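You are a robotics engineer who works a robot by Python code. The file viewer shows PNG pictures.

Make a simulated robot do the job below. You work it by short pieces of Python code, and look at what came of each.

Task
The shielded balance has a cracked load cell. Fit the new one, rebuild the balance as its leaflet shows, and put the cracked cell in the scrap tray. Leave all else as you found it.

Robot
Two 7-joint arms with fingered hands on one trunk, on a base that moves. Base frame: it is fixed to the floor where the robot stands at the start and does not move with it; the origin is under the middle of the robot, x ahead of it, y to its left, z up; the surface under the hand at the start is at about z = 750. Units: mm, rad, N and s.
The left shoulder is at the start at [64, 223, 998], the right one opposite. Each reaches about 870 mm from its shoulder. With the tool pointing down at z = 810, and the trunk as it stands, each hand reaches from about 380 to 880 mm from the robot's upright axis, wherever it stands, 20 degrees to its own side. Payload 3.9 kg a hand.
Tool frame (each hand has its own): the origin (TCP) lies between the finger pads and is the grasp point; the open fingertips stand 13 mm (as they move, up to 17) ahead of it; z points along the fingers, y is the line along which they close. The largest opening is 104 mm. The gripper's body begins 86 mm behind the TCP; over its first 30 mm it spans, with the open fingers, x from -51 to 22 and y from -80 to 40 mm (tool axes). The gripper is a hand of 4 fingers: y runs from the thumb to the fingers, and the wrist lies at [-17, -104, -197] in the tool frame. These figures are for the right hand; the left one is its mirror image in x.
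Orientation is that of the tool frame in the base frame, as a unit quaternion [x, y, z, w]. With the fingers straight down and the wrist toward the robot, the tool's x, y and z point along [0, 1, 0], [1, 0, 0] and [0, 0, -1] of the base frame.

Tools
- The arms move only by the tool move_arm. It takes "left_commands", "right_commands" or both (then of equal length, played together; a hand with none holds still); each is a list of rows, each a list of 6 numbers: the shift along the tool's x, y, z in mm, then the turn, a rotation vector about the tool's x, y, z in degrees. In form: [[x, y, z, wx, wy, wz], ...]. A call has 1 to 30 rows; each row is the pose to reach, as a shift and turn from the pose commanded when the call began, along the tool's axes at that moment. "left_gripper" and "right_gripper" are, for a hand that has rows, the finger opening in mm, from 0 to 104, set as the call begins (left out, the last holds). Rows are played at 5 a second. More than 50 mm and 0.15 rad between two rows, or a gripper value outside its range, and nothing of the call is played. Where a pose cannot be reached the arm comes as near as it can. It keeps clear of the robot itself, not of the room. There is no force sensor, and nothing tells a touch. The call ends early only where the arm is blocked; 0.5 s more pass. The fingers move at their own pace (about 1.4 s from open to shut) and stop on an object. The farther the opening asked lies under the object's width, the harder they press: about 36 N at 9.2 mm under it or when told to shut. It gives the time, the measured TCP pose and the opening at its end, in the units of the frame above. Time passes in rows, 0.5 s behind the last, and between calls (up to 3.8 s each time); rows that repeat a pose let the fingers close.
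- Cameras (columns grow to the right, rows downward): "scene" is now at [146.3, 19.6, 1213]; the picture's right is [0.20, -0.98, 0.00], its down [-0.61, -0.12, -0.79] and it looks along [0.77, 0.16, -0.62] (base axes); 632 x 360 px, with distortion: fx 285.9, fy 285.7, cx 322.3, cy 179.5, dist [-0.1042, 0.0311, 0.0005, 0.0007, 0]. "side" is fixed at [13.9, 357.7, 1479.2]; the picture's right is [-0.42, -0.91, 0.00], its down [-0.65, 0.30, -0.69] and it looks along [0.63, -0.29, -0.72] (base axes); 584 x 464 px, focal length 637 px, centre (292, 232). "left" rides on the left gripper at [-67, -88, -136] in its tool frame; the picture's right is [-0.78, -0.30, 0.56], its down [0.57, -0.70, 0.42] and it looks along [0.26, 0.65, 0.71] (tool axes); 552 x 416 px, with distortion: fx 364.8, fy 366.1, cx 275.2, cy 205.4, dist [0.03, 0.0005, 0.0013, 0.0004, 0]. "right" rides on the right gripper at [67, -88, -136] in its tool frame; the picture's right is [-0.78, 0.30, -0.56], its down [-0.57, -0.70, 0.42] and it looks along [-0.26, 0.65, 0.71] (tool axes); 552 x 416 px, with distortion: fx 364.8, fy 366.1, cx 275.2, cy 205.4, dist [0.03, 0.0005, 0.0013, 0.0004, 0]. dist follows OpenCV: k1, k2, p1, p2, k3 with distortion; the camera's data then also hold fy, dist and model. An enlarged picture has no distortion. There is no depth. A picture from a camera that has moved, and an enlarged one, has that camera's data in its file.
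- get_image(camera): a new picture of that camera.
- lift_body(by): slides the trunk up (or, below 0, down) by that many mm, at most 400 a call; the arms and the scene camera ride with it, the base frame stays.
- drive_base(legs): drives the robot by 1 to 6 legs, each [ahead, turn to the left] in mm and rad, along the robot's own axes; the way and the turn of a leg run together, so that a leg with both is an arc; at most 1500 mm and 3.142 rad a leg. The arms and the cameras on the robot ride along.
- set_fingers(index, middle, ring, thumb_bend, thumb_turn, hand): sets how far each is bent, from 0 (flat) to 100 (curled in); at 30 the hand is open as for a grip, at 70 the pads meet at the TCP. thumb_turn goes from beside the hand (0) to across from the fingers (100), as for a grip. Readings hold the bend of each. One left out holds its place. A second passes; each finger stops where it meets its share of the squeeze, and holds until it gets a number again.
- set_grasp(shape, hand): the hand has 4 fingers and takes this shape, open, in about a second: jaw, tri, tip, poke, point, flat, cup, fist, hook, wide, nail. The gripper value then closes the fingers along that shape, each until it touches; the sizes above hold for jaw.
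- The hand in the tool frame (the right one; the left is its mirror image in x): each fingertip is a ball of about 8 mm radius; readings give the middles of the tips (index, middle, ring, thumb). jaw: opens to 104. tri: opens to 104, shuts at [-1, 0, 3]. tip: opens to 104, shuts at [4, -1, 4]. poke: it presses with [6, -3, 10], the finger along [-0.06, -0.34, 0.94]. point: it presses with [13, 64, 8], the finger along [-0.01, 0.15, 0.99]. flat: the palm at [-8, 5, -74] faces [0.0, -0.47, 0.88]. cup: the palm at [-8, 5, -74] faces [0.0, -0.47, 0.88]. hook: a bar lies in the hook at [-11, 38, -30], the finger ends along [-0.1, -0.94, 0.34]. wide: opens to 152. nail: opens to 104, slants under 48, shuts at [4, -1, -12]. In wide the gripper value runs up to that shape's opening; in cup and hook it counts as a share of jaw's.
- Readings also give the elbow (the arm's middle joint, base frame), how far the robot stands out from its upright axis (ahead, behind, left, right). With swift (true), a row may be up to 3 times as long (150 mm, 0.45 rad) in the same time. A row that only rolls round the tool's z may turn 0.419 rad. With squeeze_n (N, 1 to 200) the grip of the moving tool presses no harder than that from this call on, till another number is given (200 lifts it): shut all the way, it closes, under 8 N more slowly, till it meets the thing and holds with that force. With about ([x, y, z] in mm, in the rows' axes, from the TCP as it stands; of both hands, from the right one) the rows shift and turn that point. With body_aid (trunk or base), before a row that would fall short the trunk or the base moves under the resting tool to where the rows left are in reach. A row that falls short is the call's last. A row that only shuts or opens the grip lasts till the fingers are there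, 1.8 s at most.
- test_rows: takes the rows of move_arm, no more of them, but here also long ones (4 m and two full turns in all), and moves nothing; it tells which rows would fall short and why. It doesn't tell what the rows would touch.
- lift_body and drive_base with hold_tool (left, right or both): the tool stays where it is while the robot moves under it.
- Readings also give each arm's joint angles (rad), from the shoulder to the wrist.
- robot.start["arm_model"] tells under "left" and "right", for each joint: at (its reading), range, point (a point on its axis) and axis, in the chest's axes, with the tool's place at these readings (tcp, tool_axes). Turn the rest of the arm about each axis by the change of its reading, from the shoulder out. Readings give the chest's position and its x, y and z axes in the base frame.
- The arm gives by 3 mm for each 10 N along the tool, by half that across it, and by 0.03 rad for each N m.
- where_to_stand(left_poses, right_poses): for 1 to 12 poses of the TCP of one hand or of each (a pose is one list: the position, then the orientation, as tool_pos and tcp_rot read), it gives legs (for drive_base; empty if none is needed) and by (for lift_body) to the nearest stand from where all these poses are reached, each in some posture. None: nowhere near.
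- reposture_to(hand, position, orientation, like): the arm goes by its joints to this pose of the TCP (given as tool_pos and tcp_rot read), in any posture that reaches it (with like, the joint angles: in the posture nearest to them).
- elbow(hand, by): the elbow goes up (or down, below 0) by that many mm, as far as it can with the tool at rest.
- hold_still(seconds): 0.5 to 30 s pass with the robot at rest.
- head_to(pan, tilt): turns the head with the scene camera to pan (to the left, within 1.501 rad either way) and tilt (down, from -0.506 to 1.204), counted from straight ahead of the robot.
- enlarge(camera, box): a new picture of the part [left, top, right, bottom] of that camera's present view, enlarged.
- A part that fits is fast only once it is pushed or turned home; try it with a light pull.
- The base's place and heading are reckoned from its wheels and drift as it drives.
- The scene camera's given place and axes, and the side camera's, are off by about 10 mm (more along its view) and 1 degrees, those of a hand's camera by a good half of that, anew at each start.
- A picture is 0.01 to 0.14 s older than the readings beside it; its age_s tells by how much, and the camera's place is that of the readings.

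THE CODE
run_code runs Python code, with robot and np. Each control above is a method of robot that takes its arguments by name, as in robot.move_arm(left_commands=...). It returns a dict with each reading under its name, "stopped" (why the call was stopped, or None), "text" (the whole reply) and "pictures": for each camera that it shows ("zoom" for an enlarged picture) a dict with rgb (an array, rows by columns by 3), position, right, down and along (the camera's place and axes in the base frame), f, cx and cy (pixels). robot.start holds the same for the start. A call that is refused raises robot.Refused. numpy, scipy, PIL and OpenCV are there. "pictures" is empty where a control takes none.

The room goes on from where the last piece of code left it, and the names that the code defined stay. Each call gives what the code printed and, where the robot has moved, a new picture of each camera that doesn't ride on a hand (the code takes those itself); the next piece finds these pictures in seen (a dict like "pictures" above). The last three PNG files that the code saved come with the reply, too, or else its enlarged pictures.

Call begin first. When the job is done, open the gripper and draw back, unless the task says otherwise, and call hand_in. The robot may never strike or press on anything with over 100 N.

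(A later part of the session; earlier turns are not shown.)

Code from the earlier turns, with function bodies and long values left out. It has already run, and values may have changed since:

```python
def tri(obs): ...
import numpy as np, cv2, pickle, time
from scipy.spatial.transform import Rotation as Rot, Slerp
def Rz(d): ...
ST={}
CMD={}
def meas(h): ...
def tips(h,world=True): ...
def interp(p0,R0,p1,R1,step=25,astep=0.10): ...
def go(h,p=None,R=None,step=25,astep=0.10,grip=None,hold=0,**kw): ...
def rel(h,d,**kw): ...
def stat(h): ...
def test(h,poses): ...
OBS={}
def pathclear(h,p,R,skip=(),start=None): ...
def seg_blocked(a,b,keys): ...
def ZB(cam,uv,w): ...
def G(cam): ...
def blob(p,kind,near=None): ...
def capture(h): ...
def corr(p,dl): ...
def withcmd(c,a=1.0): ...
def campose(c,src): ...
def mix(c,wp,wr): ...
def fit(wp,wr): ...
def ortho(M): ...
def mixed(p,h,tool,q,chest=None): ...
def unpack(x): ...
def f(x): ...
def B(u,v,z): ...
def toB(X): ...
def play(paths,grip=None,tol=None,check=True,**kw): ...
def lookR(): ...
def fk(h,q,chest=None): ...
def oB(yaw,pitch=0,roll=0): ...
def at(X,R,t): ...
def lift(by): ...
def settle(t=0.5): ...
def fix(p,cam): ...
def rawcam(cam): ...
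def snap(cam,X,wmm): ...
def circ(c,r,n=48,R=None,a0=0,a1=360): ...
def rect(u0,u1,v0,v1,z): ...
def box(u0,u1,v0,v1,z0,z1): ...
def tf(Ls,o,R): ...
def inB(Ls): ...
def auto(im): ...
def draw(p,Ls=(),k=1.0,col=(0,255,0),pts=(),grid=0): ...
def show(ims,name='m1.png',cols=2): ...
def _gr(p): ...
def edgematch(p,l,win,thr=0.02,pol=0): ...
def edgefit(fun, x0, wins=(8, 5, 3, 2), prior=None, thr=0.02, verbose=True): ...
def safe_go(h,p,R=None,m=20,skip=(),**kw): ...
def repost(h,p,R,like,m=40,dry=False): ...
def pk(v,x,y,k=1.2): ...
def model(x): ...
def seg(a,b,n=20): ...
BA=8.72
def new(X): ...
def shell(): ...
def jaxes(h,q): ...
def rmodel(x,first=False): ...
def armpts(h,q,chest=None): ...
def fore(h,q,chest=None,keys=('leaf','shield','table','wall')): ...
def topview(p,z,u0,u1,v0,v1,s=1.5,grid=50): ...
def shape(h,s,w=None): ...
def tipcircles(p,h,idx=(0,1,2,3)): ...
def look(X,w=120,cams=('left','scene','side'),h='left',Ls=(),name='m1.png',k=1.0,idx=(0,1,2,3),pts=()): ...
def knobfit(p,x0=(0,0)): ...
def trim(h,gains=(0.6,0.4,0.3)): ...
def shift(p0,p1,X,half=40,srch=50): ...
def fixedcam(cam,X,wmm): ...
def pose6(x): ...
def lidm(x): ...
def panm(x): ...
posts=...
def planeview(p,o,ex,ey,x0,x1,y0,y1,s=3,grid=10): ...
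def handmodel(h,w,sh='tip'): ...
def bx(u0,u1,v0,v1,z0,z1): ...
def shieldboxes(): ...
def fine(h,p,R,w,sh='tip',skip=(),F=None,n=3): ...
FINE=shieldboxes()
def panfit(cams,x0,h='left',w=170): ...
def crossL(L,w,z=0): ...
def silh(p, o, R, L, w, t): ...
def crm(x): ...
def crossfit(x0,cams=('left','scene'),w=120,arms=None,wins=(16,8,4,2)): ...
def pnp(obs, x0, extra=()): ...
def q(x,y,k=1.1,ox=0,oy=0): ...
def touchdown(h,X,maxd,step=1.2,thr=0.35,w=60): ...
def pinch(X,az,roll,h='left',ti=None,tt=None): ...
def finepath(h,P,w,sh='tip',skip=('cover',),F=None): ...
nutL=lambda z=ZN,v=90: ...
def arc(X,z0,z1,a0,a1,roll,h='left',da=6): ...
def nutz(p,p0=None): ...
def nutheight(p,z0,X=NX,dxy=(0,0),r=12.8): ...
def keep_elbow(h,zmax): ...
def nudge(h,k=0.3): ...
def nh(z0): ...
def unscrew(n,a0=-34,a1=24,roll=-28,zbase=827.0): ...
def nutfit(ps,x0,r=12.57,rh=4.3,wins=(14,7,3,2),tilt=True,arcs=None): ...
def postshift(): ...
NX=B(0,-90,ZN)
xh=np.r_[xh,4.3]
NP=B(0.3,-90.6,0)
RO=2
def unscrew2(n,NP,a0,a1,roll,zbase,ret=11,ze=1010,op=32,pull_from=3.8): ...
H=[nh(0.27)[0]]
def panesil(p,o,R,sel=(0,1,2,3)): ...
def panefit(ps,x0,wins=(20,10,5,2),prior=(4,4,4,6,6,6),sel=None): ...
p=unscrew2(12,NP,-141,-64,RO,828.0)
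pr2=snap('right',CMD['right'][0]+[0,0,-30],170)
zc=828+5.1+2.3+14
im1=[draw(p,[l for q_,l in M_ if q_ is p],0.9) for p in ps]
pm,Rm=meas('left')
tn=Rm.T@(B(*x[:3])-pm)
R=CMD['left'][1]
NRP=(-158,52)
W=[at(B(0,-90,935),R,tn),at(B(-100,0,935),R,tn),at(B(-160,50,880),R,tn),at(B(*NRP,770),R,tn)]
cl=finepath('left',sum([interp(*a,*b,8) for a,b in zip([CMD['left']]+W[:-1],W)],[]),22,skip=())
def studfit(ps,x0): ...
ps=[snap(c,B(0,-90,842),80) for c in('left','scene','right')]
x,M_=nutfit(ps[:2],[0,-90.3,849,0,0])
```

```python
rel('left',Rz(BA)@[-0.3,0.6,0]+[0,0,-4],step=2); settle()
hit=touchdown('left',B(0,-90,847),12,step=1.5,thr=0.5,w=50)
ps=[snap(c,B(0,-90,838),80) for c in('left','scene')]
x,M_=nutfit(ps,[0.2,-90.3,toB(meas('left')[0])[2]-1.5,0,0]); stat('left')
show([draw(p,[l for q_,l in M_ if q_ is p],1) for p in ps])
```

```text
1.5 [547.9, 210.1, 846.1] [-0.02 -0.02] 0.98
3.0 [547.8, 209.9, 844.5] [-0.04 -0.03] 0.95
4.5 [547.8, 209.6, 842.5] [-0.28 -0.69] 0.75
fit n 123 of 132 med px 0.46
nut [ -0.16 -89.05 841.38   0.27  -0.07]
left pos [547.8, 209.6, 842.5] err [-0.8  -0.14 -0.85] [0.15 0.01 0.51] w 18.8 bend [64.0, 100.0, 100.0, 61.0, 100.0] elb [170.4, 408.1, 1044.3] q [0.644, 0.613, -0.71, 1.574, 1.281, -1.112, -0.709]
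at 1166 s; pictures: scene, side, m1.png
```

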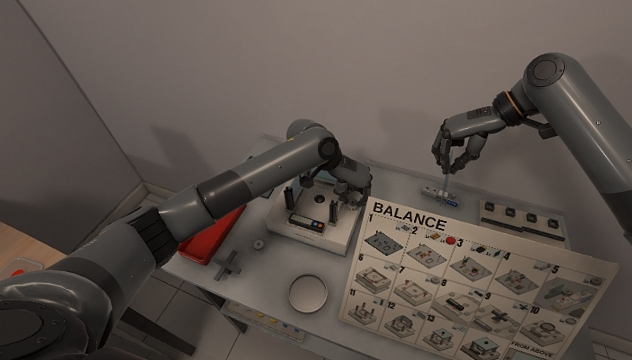

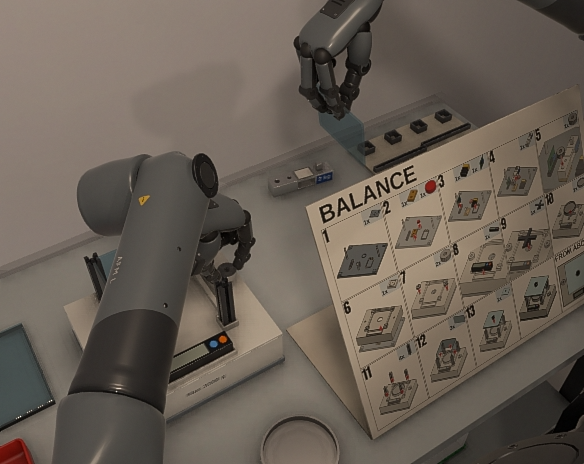

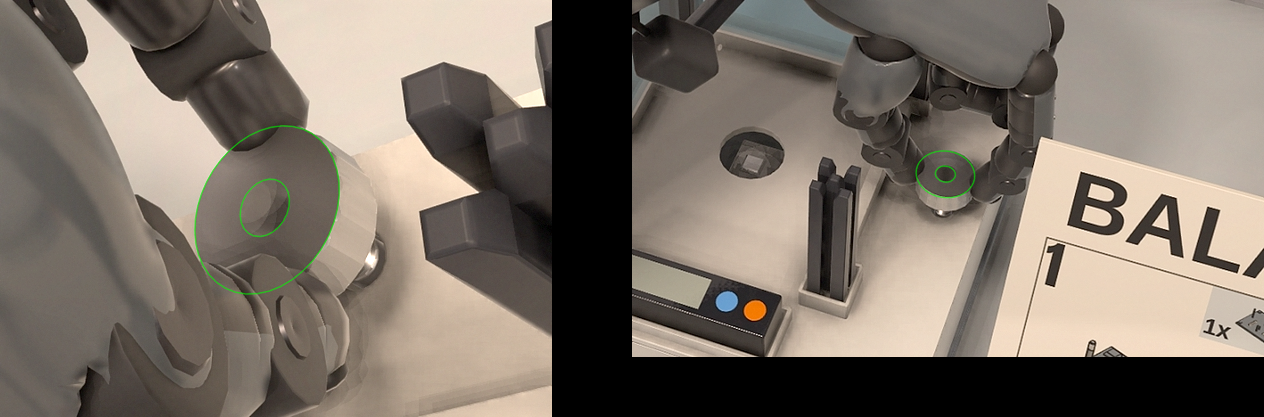

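```python
rel('left',Rz(BA)@[0.2,-0.9,0]+[0,0,-5.5],step=1.5); settle()
ps=[snap(c,B(0,-90,838),80) for c in('left','scene')]
x,M_=nutfit(ps,[0.2,-90.3,836.3,0,0]); stat('left'); im1=[draw(p,[l for q_,l in M_ if q_ is p],0.8) for p in ps]
assert x[2]<838.5
go('left',grip=31); settle()
ps=[snap(c,B(0,-90,838),80) for c in('left','scene')]
x,M_=nutfit(ps,[0.2,-90.3,836,0,0]); im1+=[draw(p,[l for q_,l in M_ if q_ is p],0.8) for p in ps]
go('left',*pinch(B(0.3,-90.8,831.3),-85,RO),step=2); go('left',grip=0,squeeze_n=16); settle(); stat('left')
rel('left',[0,0,28],step=3); settle()
ps=[snap(c,B(0,-90,862),80) for c in('left','scene')]
x,M_=nutfit(ps,[0,-90.5,863.5,0,0]); im1+=[draw(p,[l for q_,l in M_ if q_ is p],0.8) for p in ps]
pm,Rm=meas('left'); tn=Rm.T@(B(*x[:3])-pm); print('nut top in tool',tn); show(im1)
```

```text
fit n 125 of 132 med px 0.33
nut [  0.94 -90.27 835.33  -0.11   0.1 ]
left pos [549.0, 208.9, 837.5] err [ 0.06  0.02 -0.35] [0.1  0.24 0.5 ] w 18.8 bend [65.0, 100.0, 100.0, 61.0, 100.0] elb [171.1, 407.6, 1040.3] q [0.642, 0.606, -0.716, 1.564, 1.278, -1.103, -0.716]
fit n 134 of 132 med px 0.41
nut [  0.53 -89.63 834.29  -0.32  -0.89]
left pos [546.2, 209.3, 834.2] err [-1.31  0.34 -0.55] [0.13 0.12 0.39] w 20.4 bend [65.0, 100.0, 100.0, 61.0, 100.0] elb [166.7, 405.5, 1044.3] q [0.635, 0.606, -0.717, 1.566, 1.276, -1.1, -0.717]
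fit n 90 of 132 med px 0.86
nut [  2.2  -91.89 860.92  -0.8   -0.56]
nut top in tool [-2.59  1.3   2.36]
at 1177 s; pictures: scene, side, m1.png
```

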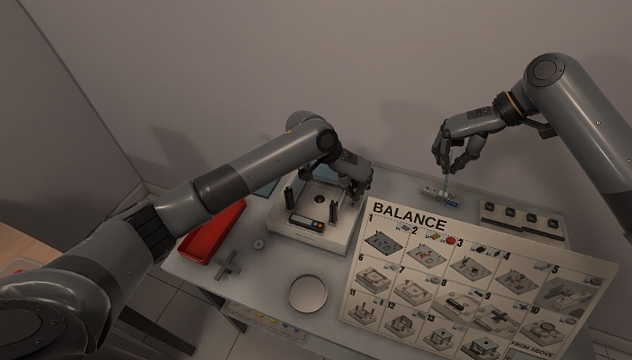

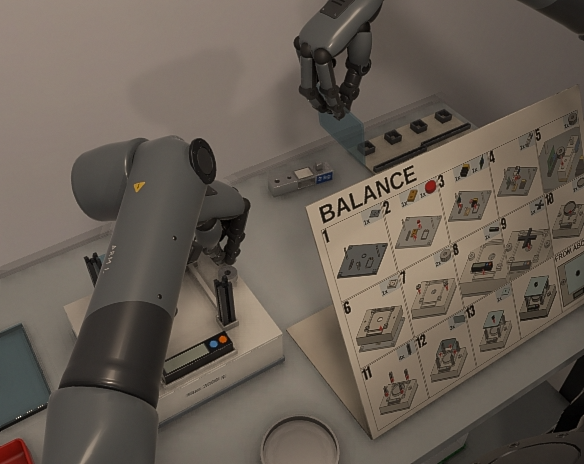

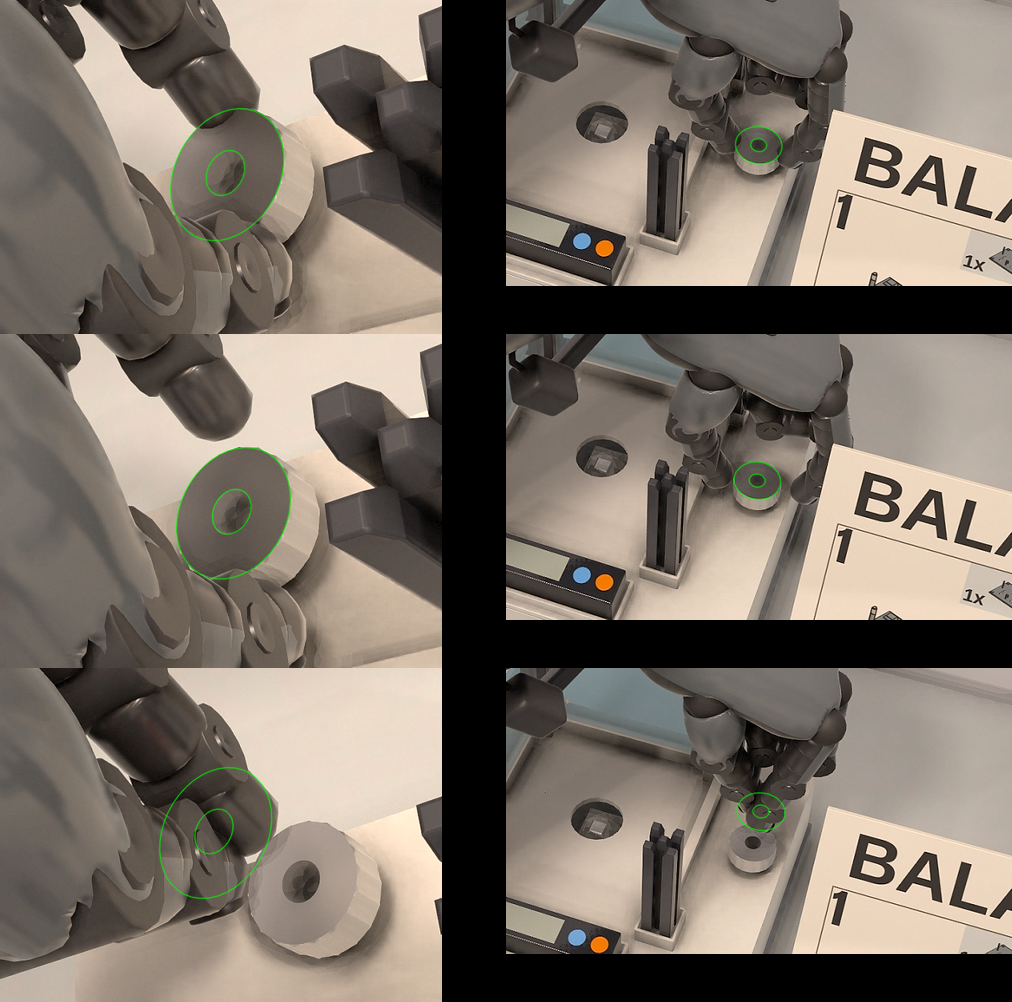

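```python
go('left',grip=32); settle()
v=snap('side',B(-15,30,830),330); v_=snap('scene',B(-15,0,830),330)
H.append(nh(4.5)[0]); print(H[-1]); H[-1]=4.8
ims=[draw(q_,inB(shell()+posts),1) for q_ in(v,v_)]
z=826.7+H[-1]
go('left',*pinch([NP[0],NP[1],z+14],-85,RO),step=8); play({'left':arc(NP,z+14,z+11,-85,-141,RO,da=8)}); go('left',*pinch([NP[0],NP[1],z],-141,RO),step=4); go('left',grip=0,squeeze_n=16); print(ST['left_width'])
play({'left':arc(NP,z,z+2.5,-141,-70,RO,da=5)}); settle(); stat('left')
ps=[snap(c,B(0,-90,838),80) for c in('left','scene')]
x,M_=nutfit(ps,[0.2,-90.3,837,0,0]); ims+=[draw(p,[l for q_,l in M_ if q_ is p],1) for p in ps]; show(ims)
```

```text
3.6
18.5
left pos [546.8, 210.1, 838.7] err [-0.31 -0.05  1.25] [-0.1  -0.07 -0.16] w 20.8 bend [64.0, 100.0, 100.0, 61.0, 100.0] elb [147.6, 413.8, 1033.7] q [0.567, 0.639, -0.74, 1.686, 1.056, -0.997, -0.372]
fit n 81 of 132 med px 1.09
nut [  1.28 -89.94 834.97 -14.42  10.87]
at 1190 s; pictures: scene, side, m1.png
```

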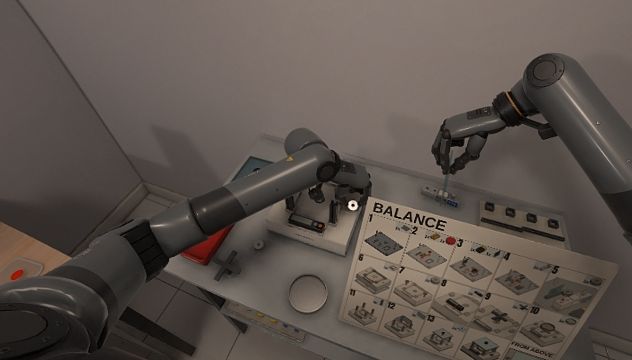

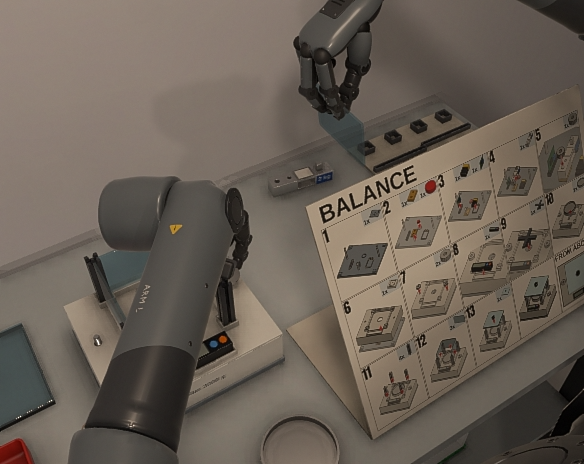

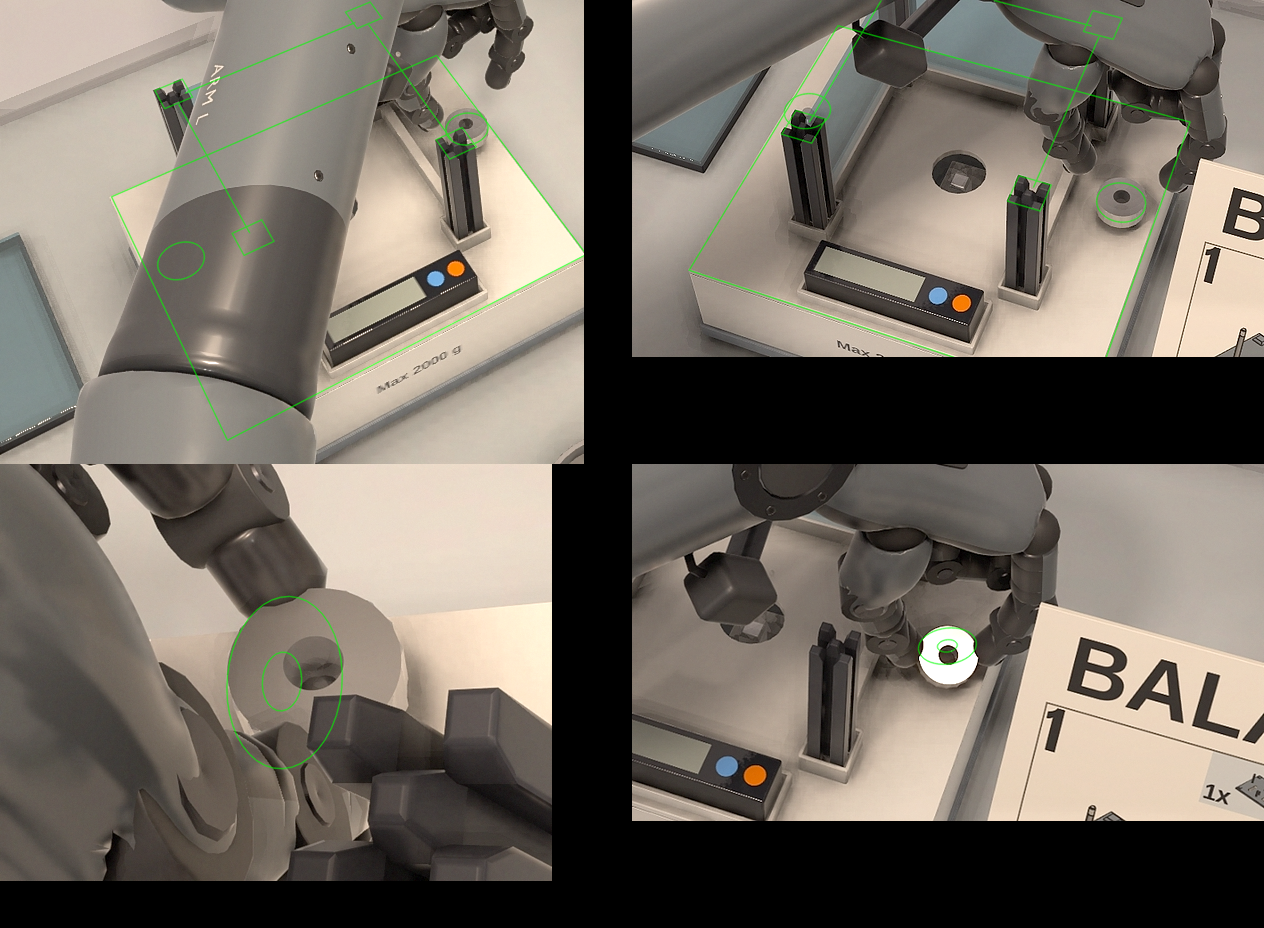

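```python
X_,e_=tri([(ps[0],313,663-464),(ps[1],948-632,654-464)]); print(toB(X_),e_)
ps=[snap(c,B(0,-90,838),80) for c in('left','scene','right')]
def m(x):
    o,R=pose6(np.r_[x,0]); return [(p,circ(o,r,32,R)) for p in ps[:2] for r in(4.3,12.57)]
x=edgefit(m,np.r_[toB(X_),-5,-20],wins=(14,8,4,2),prior=[3,3,3,15,15],thr=0.012); print(x); M_=m(x)
o,R=pose6(np.r_[x,0])
show([draw(p,[circ(o,12.57,32,R),circ(o,4.3,32,R),circ(o-R[:,2]*14,4.3,32,R)]+inB([circ((0.2,-90.2,830.8),2.9),circ((0.2,-90.2,816),5)]),1.2) for p in ps]); print(toB(tips('left'))[[0,3]])
```

```text
[ -4.48 -91.98 836.24] [0.4, 0.4]
fit n 130 of 132 med px 0.64
[ -4.75 -92.02 836.2    7.71 -23.73]
[[   4.89 -106.5   835.01]
 [  -7.56  -72.89  835.83]]
at 1190 s; pictures: m1.png
```

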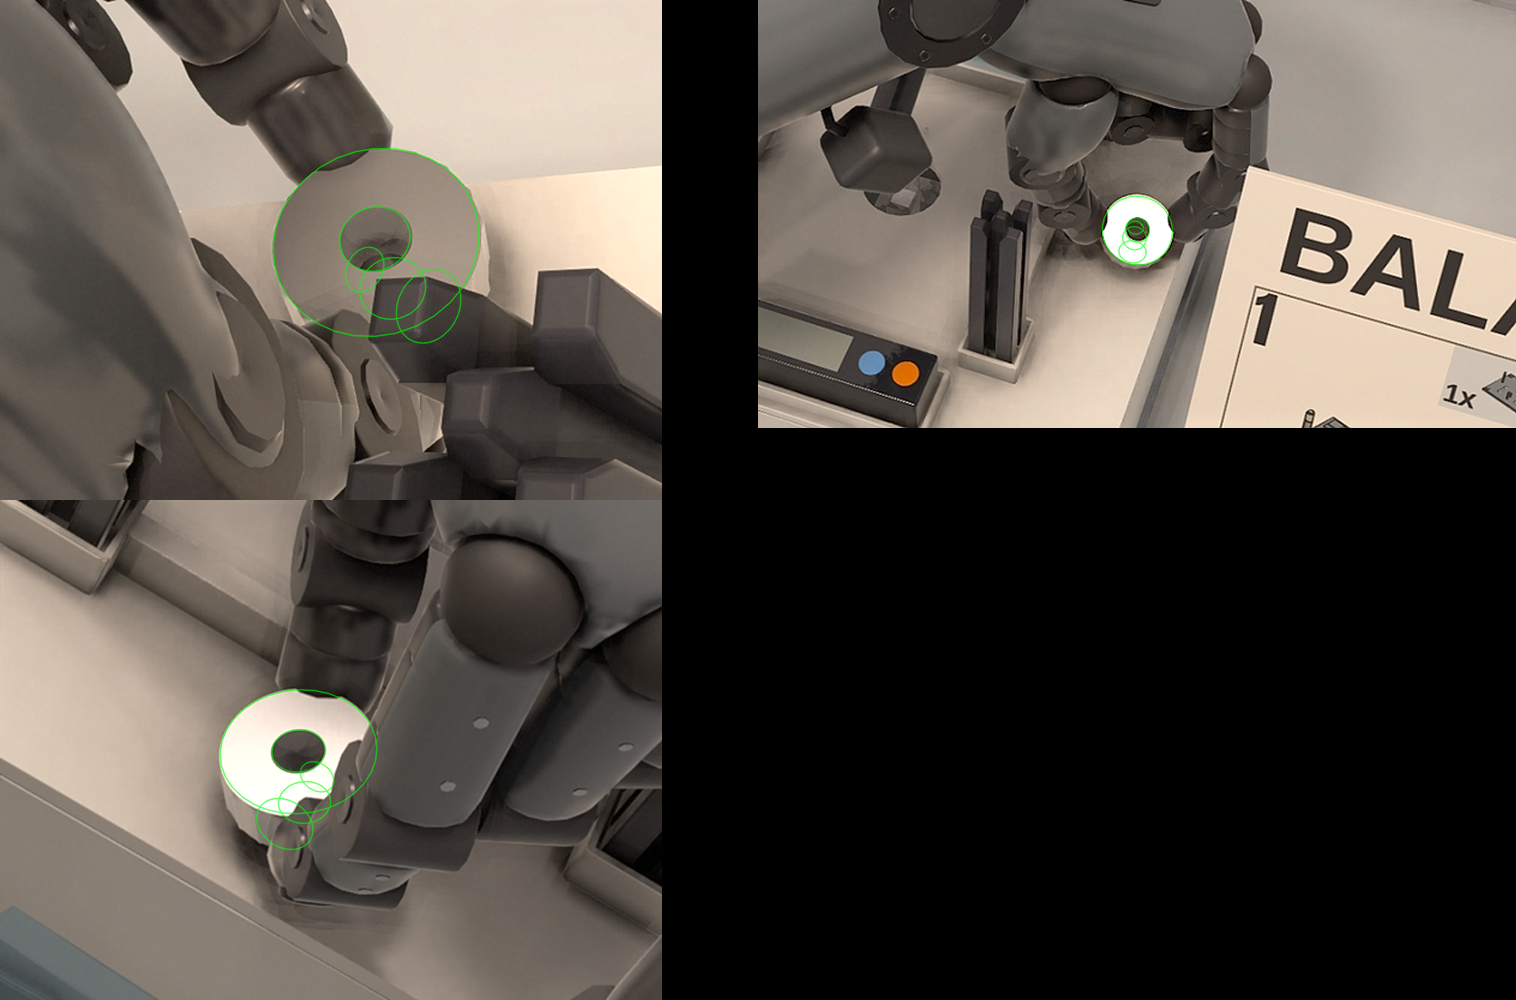

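```python
go('left',grip=33); settle(1)
ps=[snap(c,B(0,-90,836),80) for c in('left','scene','right')]
x,M_=nutfit(ps[:2],[0.2,-90.2,835,0,0]); stat('left')
o,R=pose6(np.r_[x,0]); show([draw(p,[circ(o,12.57,32,R),circ(o,4.3,32,R)],1.1) for p in ps])
```

```text
fit n 105 of 132 med px 0.29
nut [ -2.65 -92.06 834.57   2.26 -22.77]
left pos [547.0, 209.8, 838.3] err [-0.11 -0.35  0.85] [-0.1  -0.07 -0.16] w 33.5 bend [58.0, 93.0, 95.0, 56.0, 100.0] elb [147.6, 413.8, 1033.7] q [0.565, 0.639, -0.74, 1.684, 1.056, -0.997, -0.372]
at 1192 s; pictures: scene, side, m1.png
```

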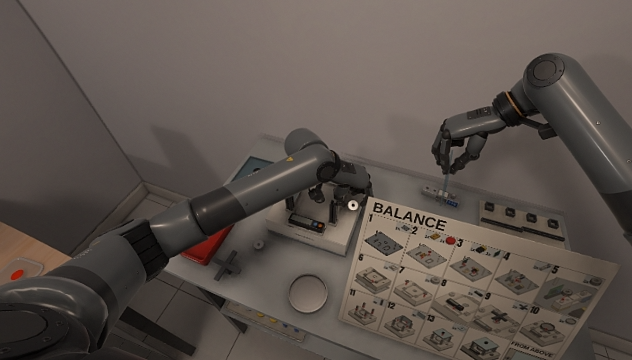

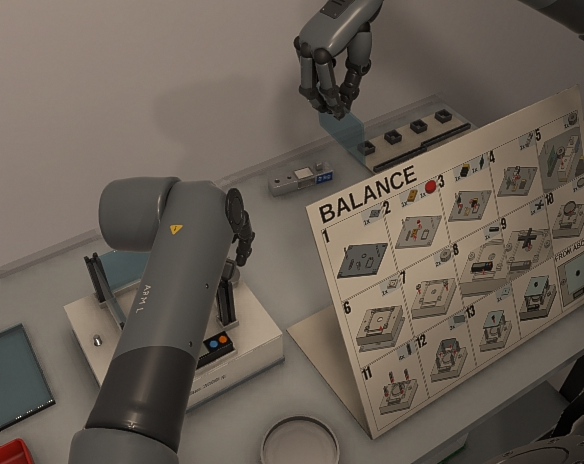

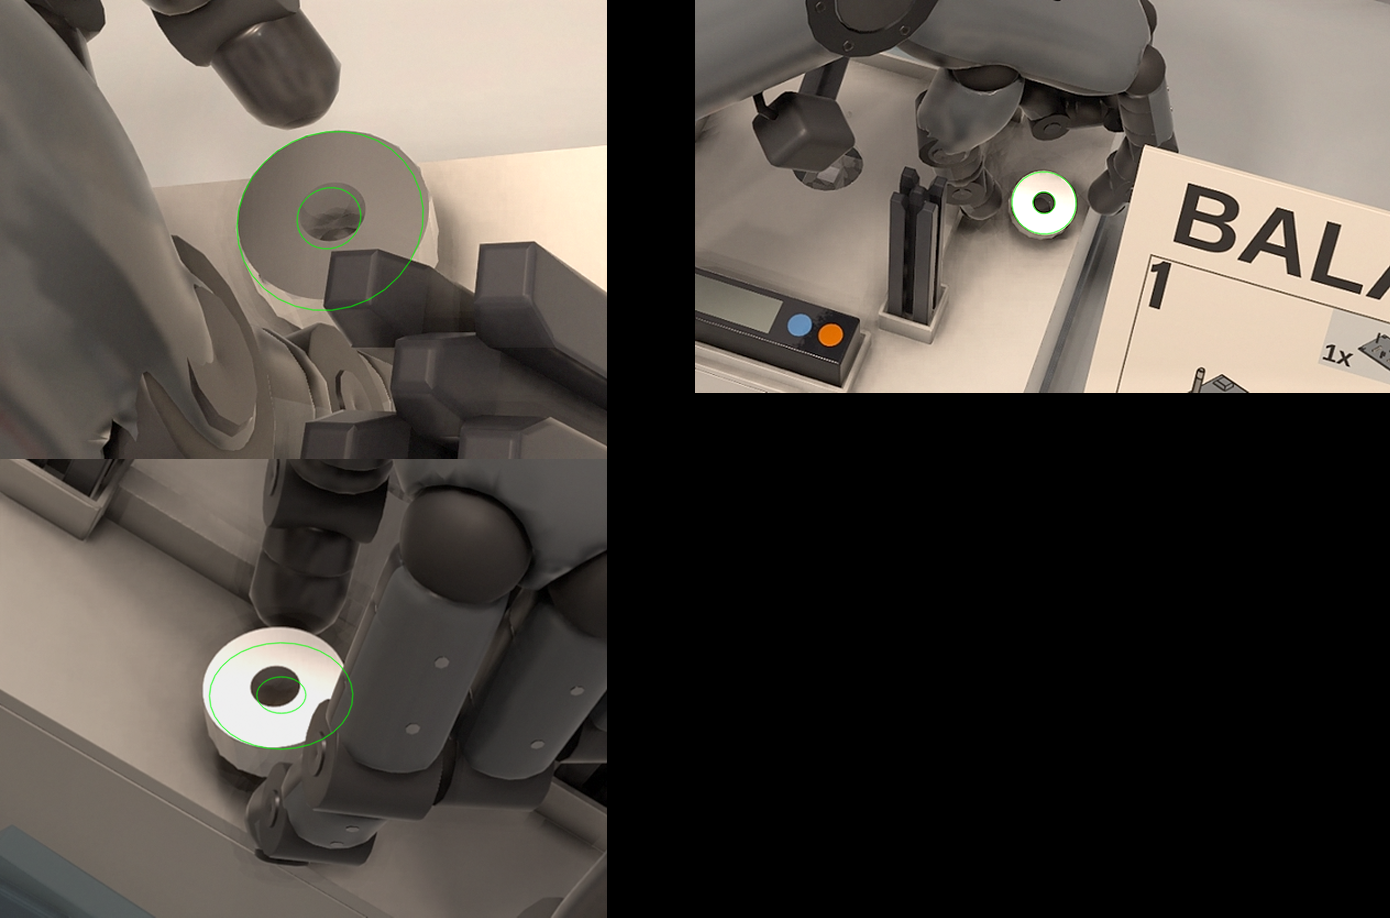

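```python
go('left',grip=36); rel('left',[0,0,45],step=6); settle()
ps=[snap(c,B(-2,-91,828),55) for c in('left','scene','right','side')]
def m(x):
    o,R=pose6(np.r_[x,0]); return [(p,circ(o,r,32,R)) for p in ps[:3] for r in(4.3,12.57)]
x=edgefit(m,[-4.7,-92,836.2,7.7,-23.7],wins=(14,8,4,2),prior=[3,3,3,15,15],thr=0.012); print(x); XT=x
o,R=pose6(np.r_[x,0])
show([draw(p,[circ(o,12.57,32,R)]+inB([circ((0.2,-90.2,816),5)]),1.2) for p in ps])
```

```text
fit n 202 of 198 med px 0.54
[ -4.33 -92.22 836.03  10.75 -23.23]
at 1195 s; pictures: scene, side, m1.png
```

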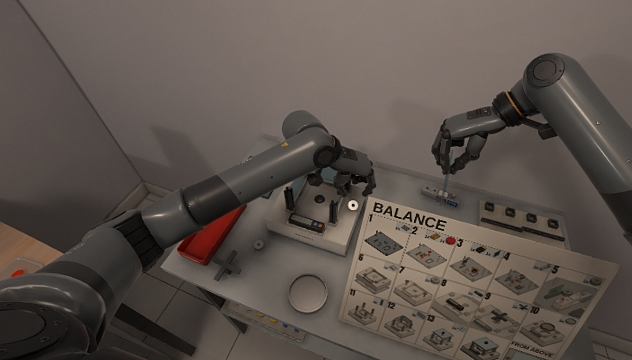

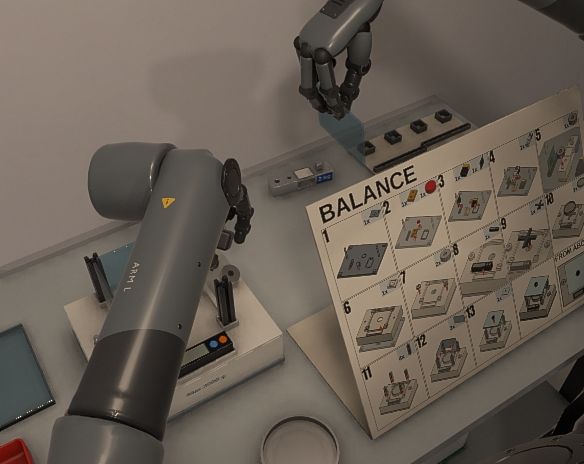

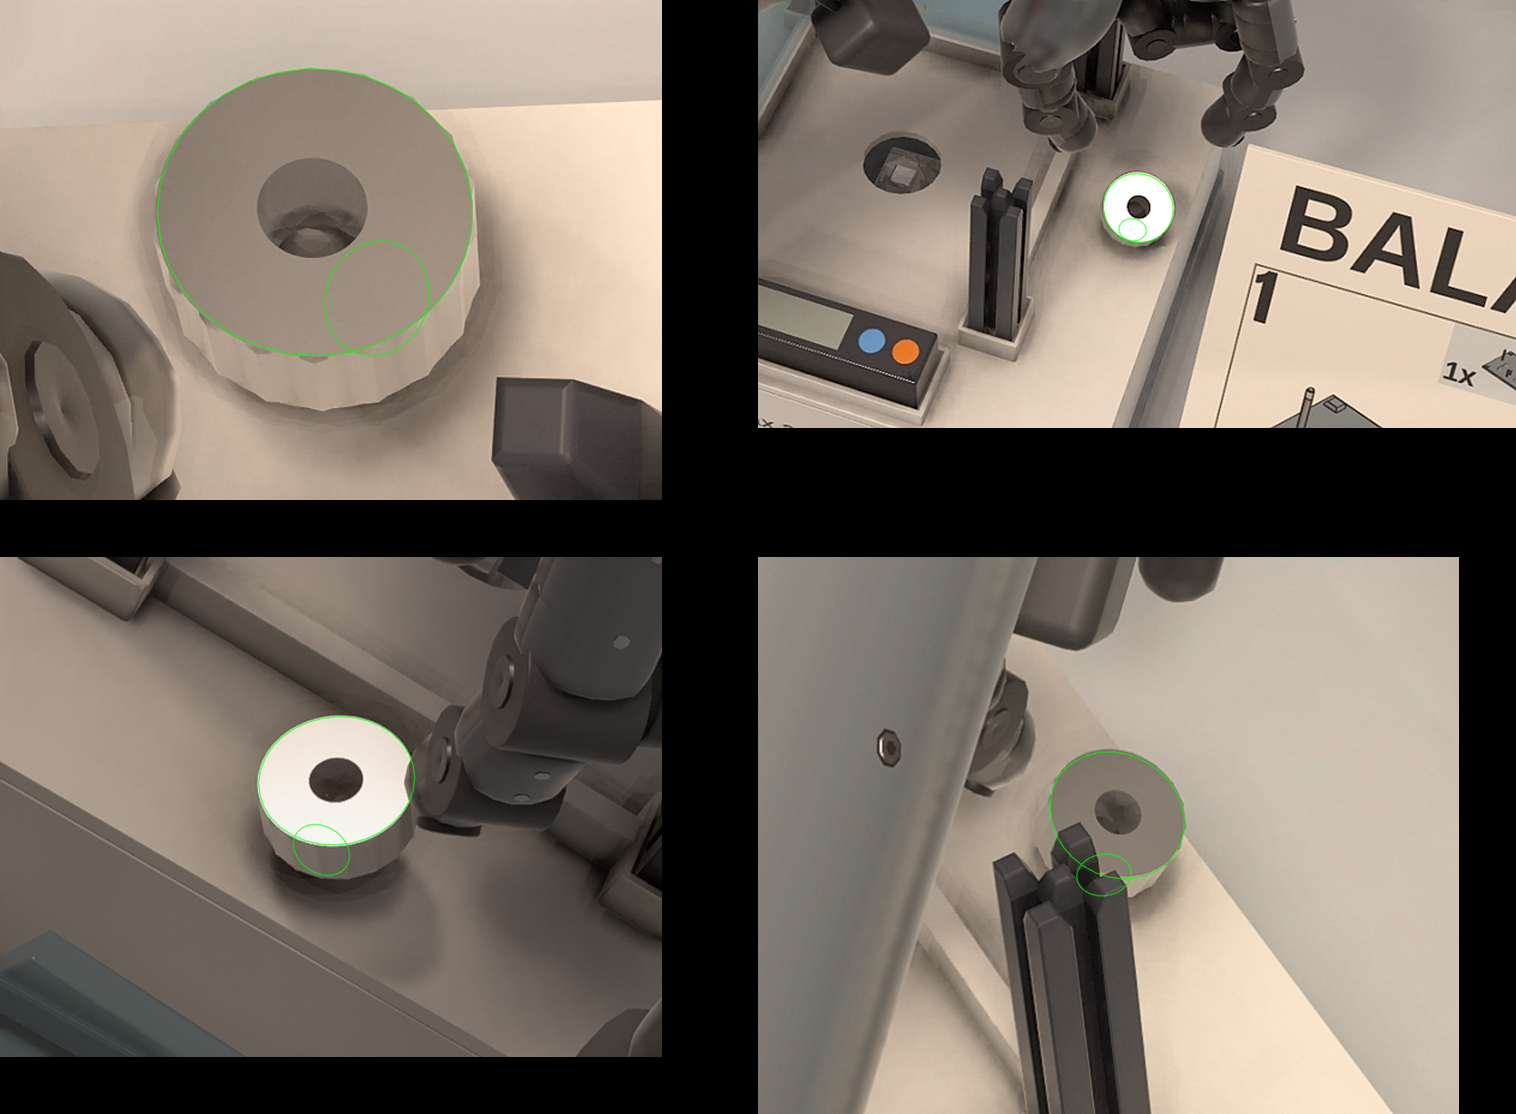

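```python
o,R=pose6(np.r_[XT,0]); axn=R[:,2]; c=o-5.0*axn; print(toB(c),axn@Rz(BA))
p,Rn=pinch(c,-66,0); print(fine('left',p,Rn,36,skip=('cover',)))
go('left',p+[0,0,14],Rn,step=8); trim('left',(0.4,0.3)); go('left',p,step=4); settle(); stat('left'); print(toB(tips('left'))[[0,3]])
go('left',grip=0,squeeze_n=12); settle(); stat('left')
def tiltfit(x0,cams=('left','scene')):
    ps=[snap(c,B(*x0[:3]),70) for c in cams]
    def m(x):
        o,R=pose6(np.r_[x,0]); return [(p,circ(o,r,32,R)) for p in ps for r in(4.3,12.57)]
    x=edgefit(m,x0,wins=(16,8,4,2),prior=[3,3,3,10,10],thr=0.012); print('nut',x); M_=m(x)
    return x,[draw(p,[l for q_,l in M_ if q_ is p],0.9) for p in ps]
x,im1=tiltfit(XT)
rel('left',axn*4.5,step=1.5); settle(); stat('left')
x,im2=tiltfit(np.r_[x[:3]+(axn@Rz(BA))*3,x[3:]]); show(im1+im2)
```

```text
[ -2.37 -91.31 831.52] [-0.39 -0.18  0.9 ]
[(0.3, 'railR'), (8.9, 'post-1-1'), (10.7, 'post1-1')]
left pos [543.1, 210.2, 836.0] err [-1.44  0.85  1.18] [0.04 0.03 0.13] w 35.9 bend [57.0, 93.0, 95.0, 56.0, 100.0] elb [142.2, 412.1, 1030.2] q [0.548, 0.632, -0.737, 1.693, 1.014, -1.0, -0.278]
[[   7.16 -114.03  832.95]
 [ -15.18  -67.21  833.26]]
left pos [543.2, 209.9, 835.9] err [-1.34  0.55  1.08] [0.04 0.03 0.13] w 18.5 bend [64.0, 100.0, 100.0, 62.0, 100.0] elb [140.8, 410.0, 1030.0] q [0.548, 0.632, -0.737, 1.693, 1.014, -1.0, -0.278]
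fit n 127 of 132 med px 0.58
nut [ -3.68 -90.78 836.73   3.79 -19.93]
left pos [541.2, 209.1, 839.3] err [-1.72  0.82  0.42] [0.04 0.03 0.13] w 18.3 bend [64.0, 100.0, 100.0, 62.0, 100.0] elb [141.9, 412.2, 1031.0] q [0.546, 0.637, -0.733, 1.709, 1.011, -1.007, -0.267]
fit n 131 of 132 med px 0.54
nut [ -5.5  -91.29 840.26   4.98 -21.61]
at 1204 s; pictures: scene, side, m1.png
```

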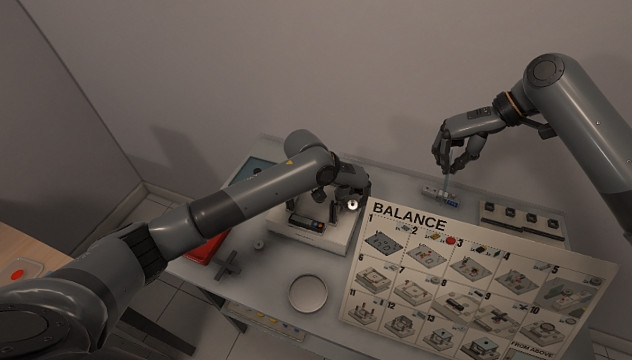

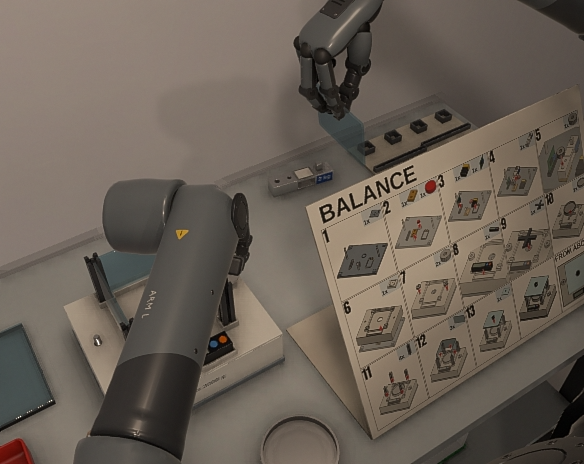

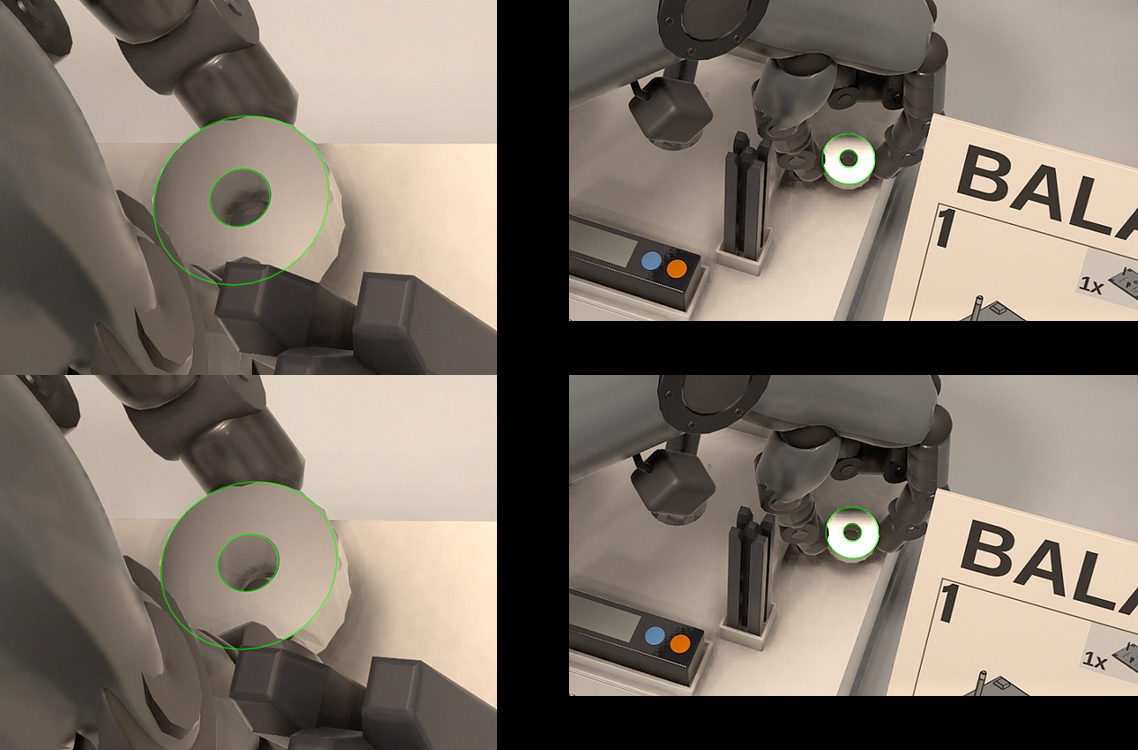

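```python
rel('left',axn*2+[0,0,4],step=2); rel('left',Rz(BA)@[3,-3,0]+[0,0,25],step=5); settle()
x,im1=tiltfit(np.r_[x[:3]+(axn@Rz(BA))*2+[3,-3,29],x[3:]]); assert ST['left_width']>14
pm,Rm=meas('left'); o,Rn_=pose6(np.r_[x,0]); tn=Rm.T@(o-pm); an=Rm.T@Rn_[:,2]; print('nut top in tool',tn,an)
def level(Rg,an):
    a=Rg@an; w=np.cross(a,[0,0,1.]); return Rot.from_rotvec(w/np.linalg.norm(w)*np.arcsin(np.linalg.norm(w))).as_matrix()@Rg
Rl_=level(oB(-45),an); NRP=(-172,48)
W=[at(B(0,-90,935),CMD['left'][1],tn),at(B(-90,0,940),oB(-50),tn),at(B(-172,48,880),Rl_,tn),at(B(*NRP,771),Rl_,tn)]
FF=dict(FINE,cross=OBS['cross'],pan=OBS['pan'],nutL=bx(-170,-144,98,124,751,765))
cl=finepath('left',sum([interp(*a,*b,8) for a,b in zip([CMD['left']]+W[:-1],W)],[]),22,skip=(),F=FF); print(cl,fine('left',*W[-1],34,F=FF))
assert cl[0]>5
for w in W: go('left',*w,step=15,astep=0.07)
settle(); stat('left')
x,im2=tiltfit([*NRP,770,0,0]); show(im1+im2)
```

```text
fit n 126 of 132 med px 0.43
nut [ -2.69 -95.04 871.69   7.79 -21.72]
nut top in tool [-5.15 -1.22 -1.59] [-0.38 -0.08 -0.92]
(-11.4, 'cover') [(-11.4, 'cover'), (-0.7, 'disp'), (21.7, 'cross')]
Traceback (most recent call last):
  File "code91", line 10, in <module>
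    assert cl[0]>5
           ^^^^^^^
AssertionError
at 1207 s; pictures: scene, side, 1448_zoom.png, 1450_zoom.png
```

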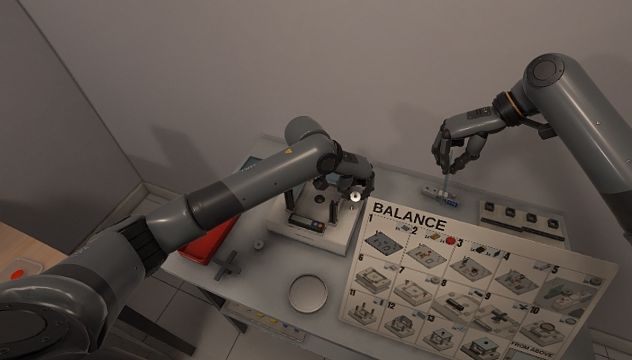

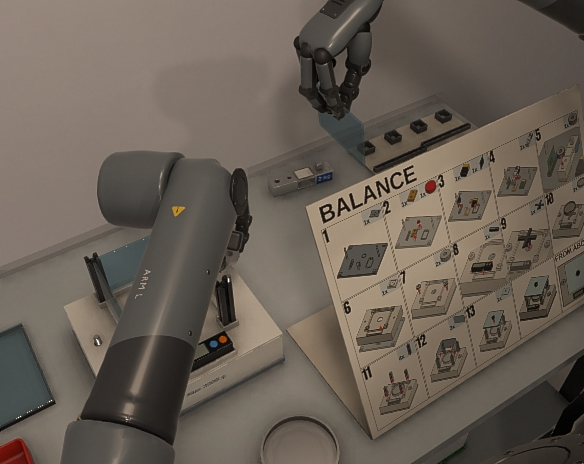

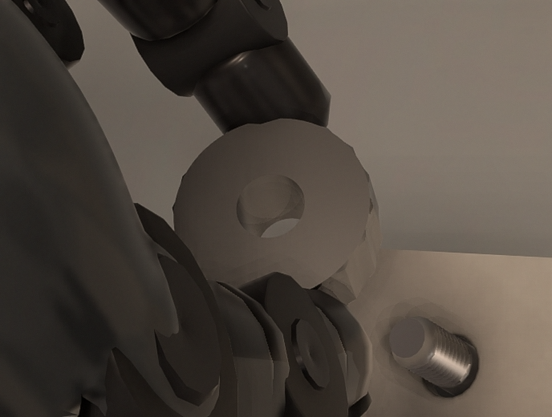

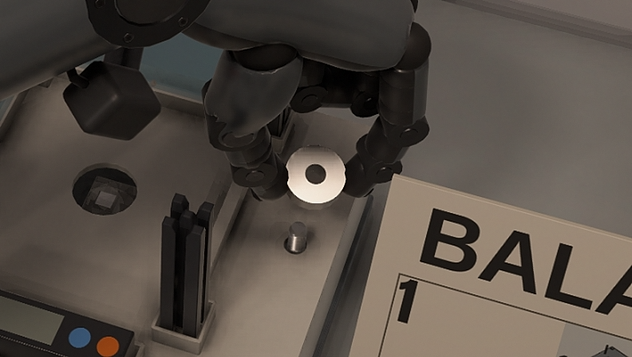

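```python
Rl_=level(oB(-5),an); NRP=(-165,22)
W=[at(B(0,-90,935),CMD['left'][1],tn),at(B(-90,0,940),oB(-40),tn),at(B(-165,22,880),Rl_,tn),at(B(*NRP,771),Rl_,tn)]
cl=finepath('left',sum([interp(*a,*b,8) for a,b in zip([CMD['left']]+W[:-1],W)],[]),22,skip=(),F=FF); print(cl,fine('left',*W[-1],34,F=FF)); print(test('left',W))
assert cl[0]>5
for w in W: go('left',*w,step=15,astep=0.07)
settle(); stat('left')
x,im2=tiltfit([*NRP,770,0,0]); show(im1+im2)
```

```text
(4.9, 'cover') [(3.8, 'cover'), (9.7, 'disp'), (26.7, 'nutL')]
every row is in reach
left fingertips at the last pose, as now bent (base frame): [[379.0, 291.0, 766.0], [362.0, 331.0, 816.0], [359.0, 351.0, 815.0], [344.0, 298.0, 766.0]]
Traceback (most recent call last):
  File "code92", line 4, in <module>
    assert cl[0]>5
           ^^^^^^^
AssertionError
at 1207 s; pictures: scene, side
```

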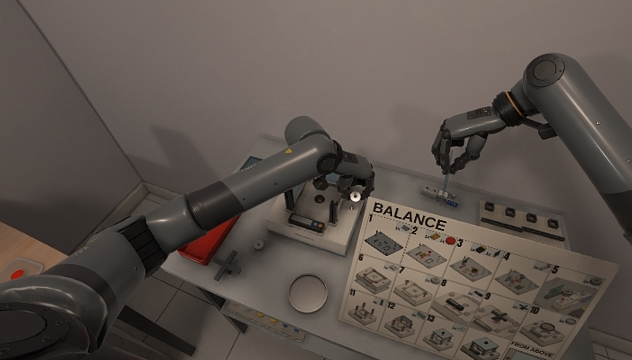

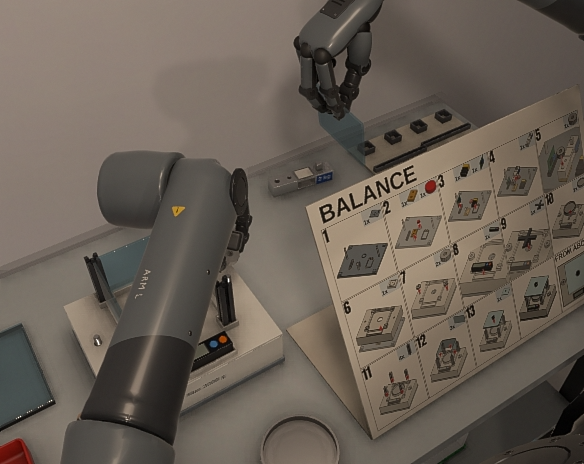

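```python
NRP=(-173,22)
W=[at(B(0,-90,935),CMD['left'][1],tn),at(B(-90,0,940),oB(-40),tn),at(B(*NRP,880),Rl_,tn),at(B(*NRP,771),Rl_,tn)]
cl=finepath('left',sum([interp(*a,*b,8) for a,b in zip([CMD['left']]+W[:-1],W)],[]),22,skip=(),F=FF); print(cl,fine('left',*W[-1],34,F=FF))
assert cl[0]>5
for w in W: go('left',*w,step=15,astep=0.07)
settle(); stat('left')
x,im2=tiltfit([*NRP,770,0,0])
hit=touchdown('left',B(*x[:3]),9,step=1.2,thr=0.25,w=50)
if hit:
    go('left',grip=34); settle(); nR_park=CMD['left']; rel('left',[0,0,25],step=6); settle()
    x,im1=tiltfit([*x[:2],765,0,0]); NRP=x[:3]
show(im2+im1)
```

```text
(12.6, 'cover') [(11.8, 'cover'), (17.7, 'disp'), (25.8, 'nutL')]
left pos [356.4, 296.8, 768.3] err [ 0.5  -0.65  0.83] [0.08 0.07 0.07] w 17.5 bend [64.0, 100.0, 100.0, 62.0, 100.0] elb [-83.7, 409.5, 1009.5] q [-0.26, 0.777, -0.396, 2.101, 0.705, -0.836, 0.442]
fit n 127 of 132 med px 0.27
nut [-174.01   21.47  772.67   -1.69    0.38]
1.2 [354.9, 297.4, 767.3] [-0.  0.] 1.0
2.4 [355.0, 296.8, 764.7] [-0.  0.] 1.0
3.6 [355.0, 297.2, 763.8] [-0.55 -0.01] 0.98
fit n 133 of 132 med px 0.52
nut [-174.12   21.4   763.91    0.68    0.3 ]
at 1223 s; pictures: scene, side, m1.png
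```

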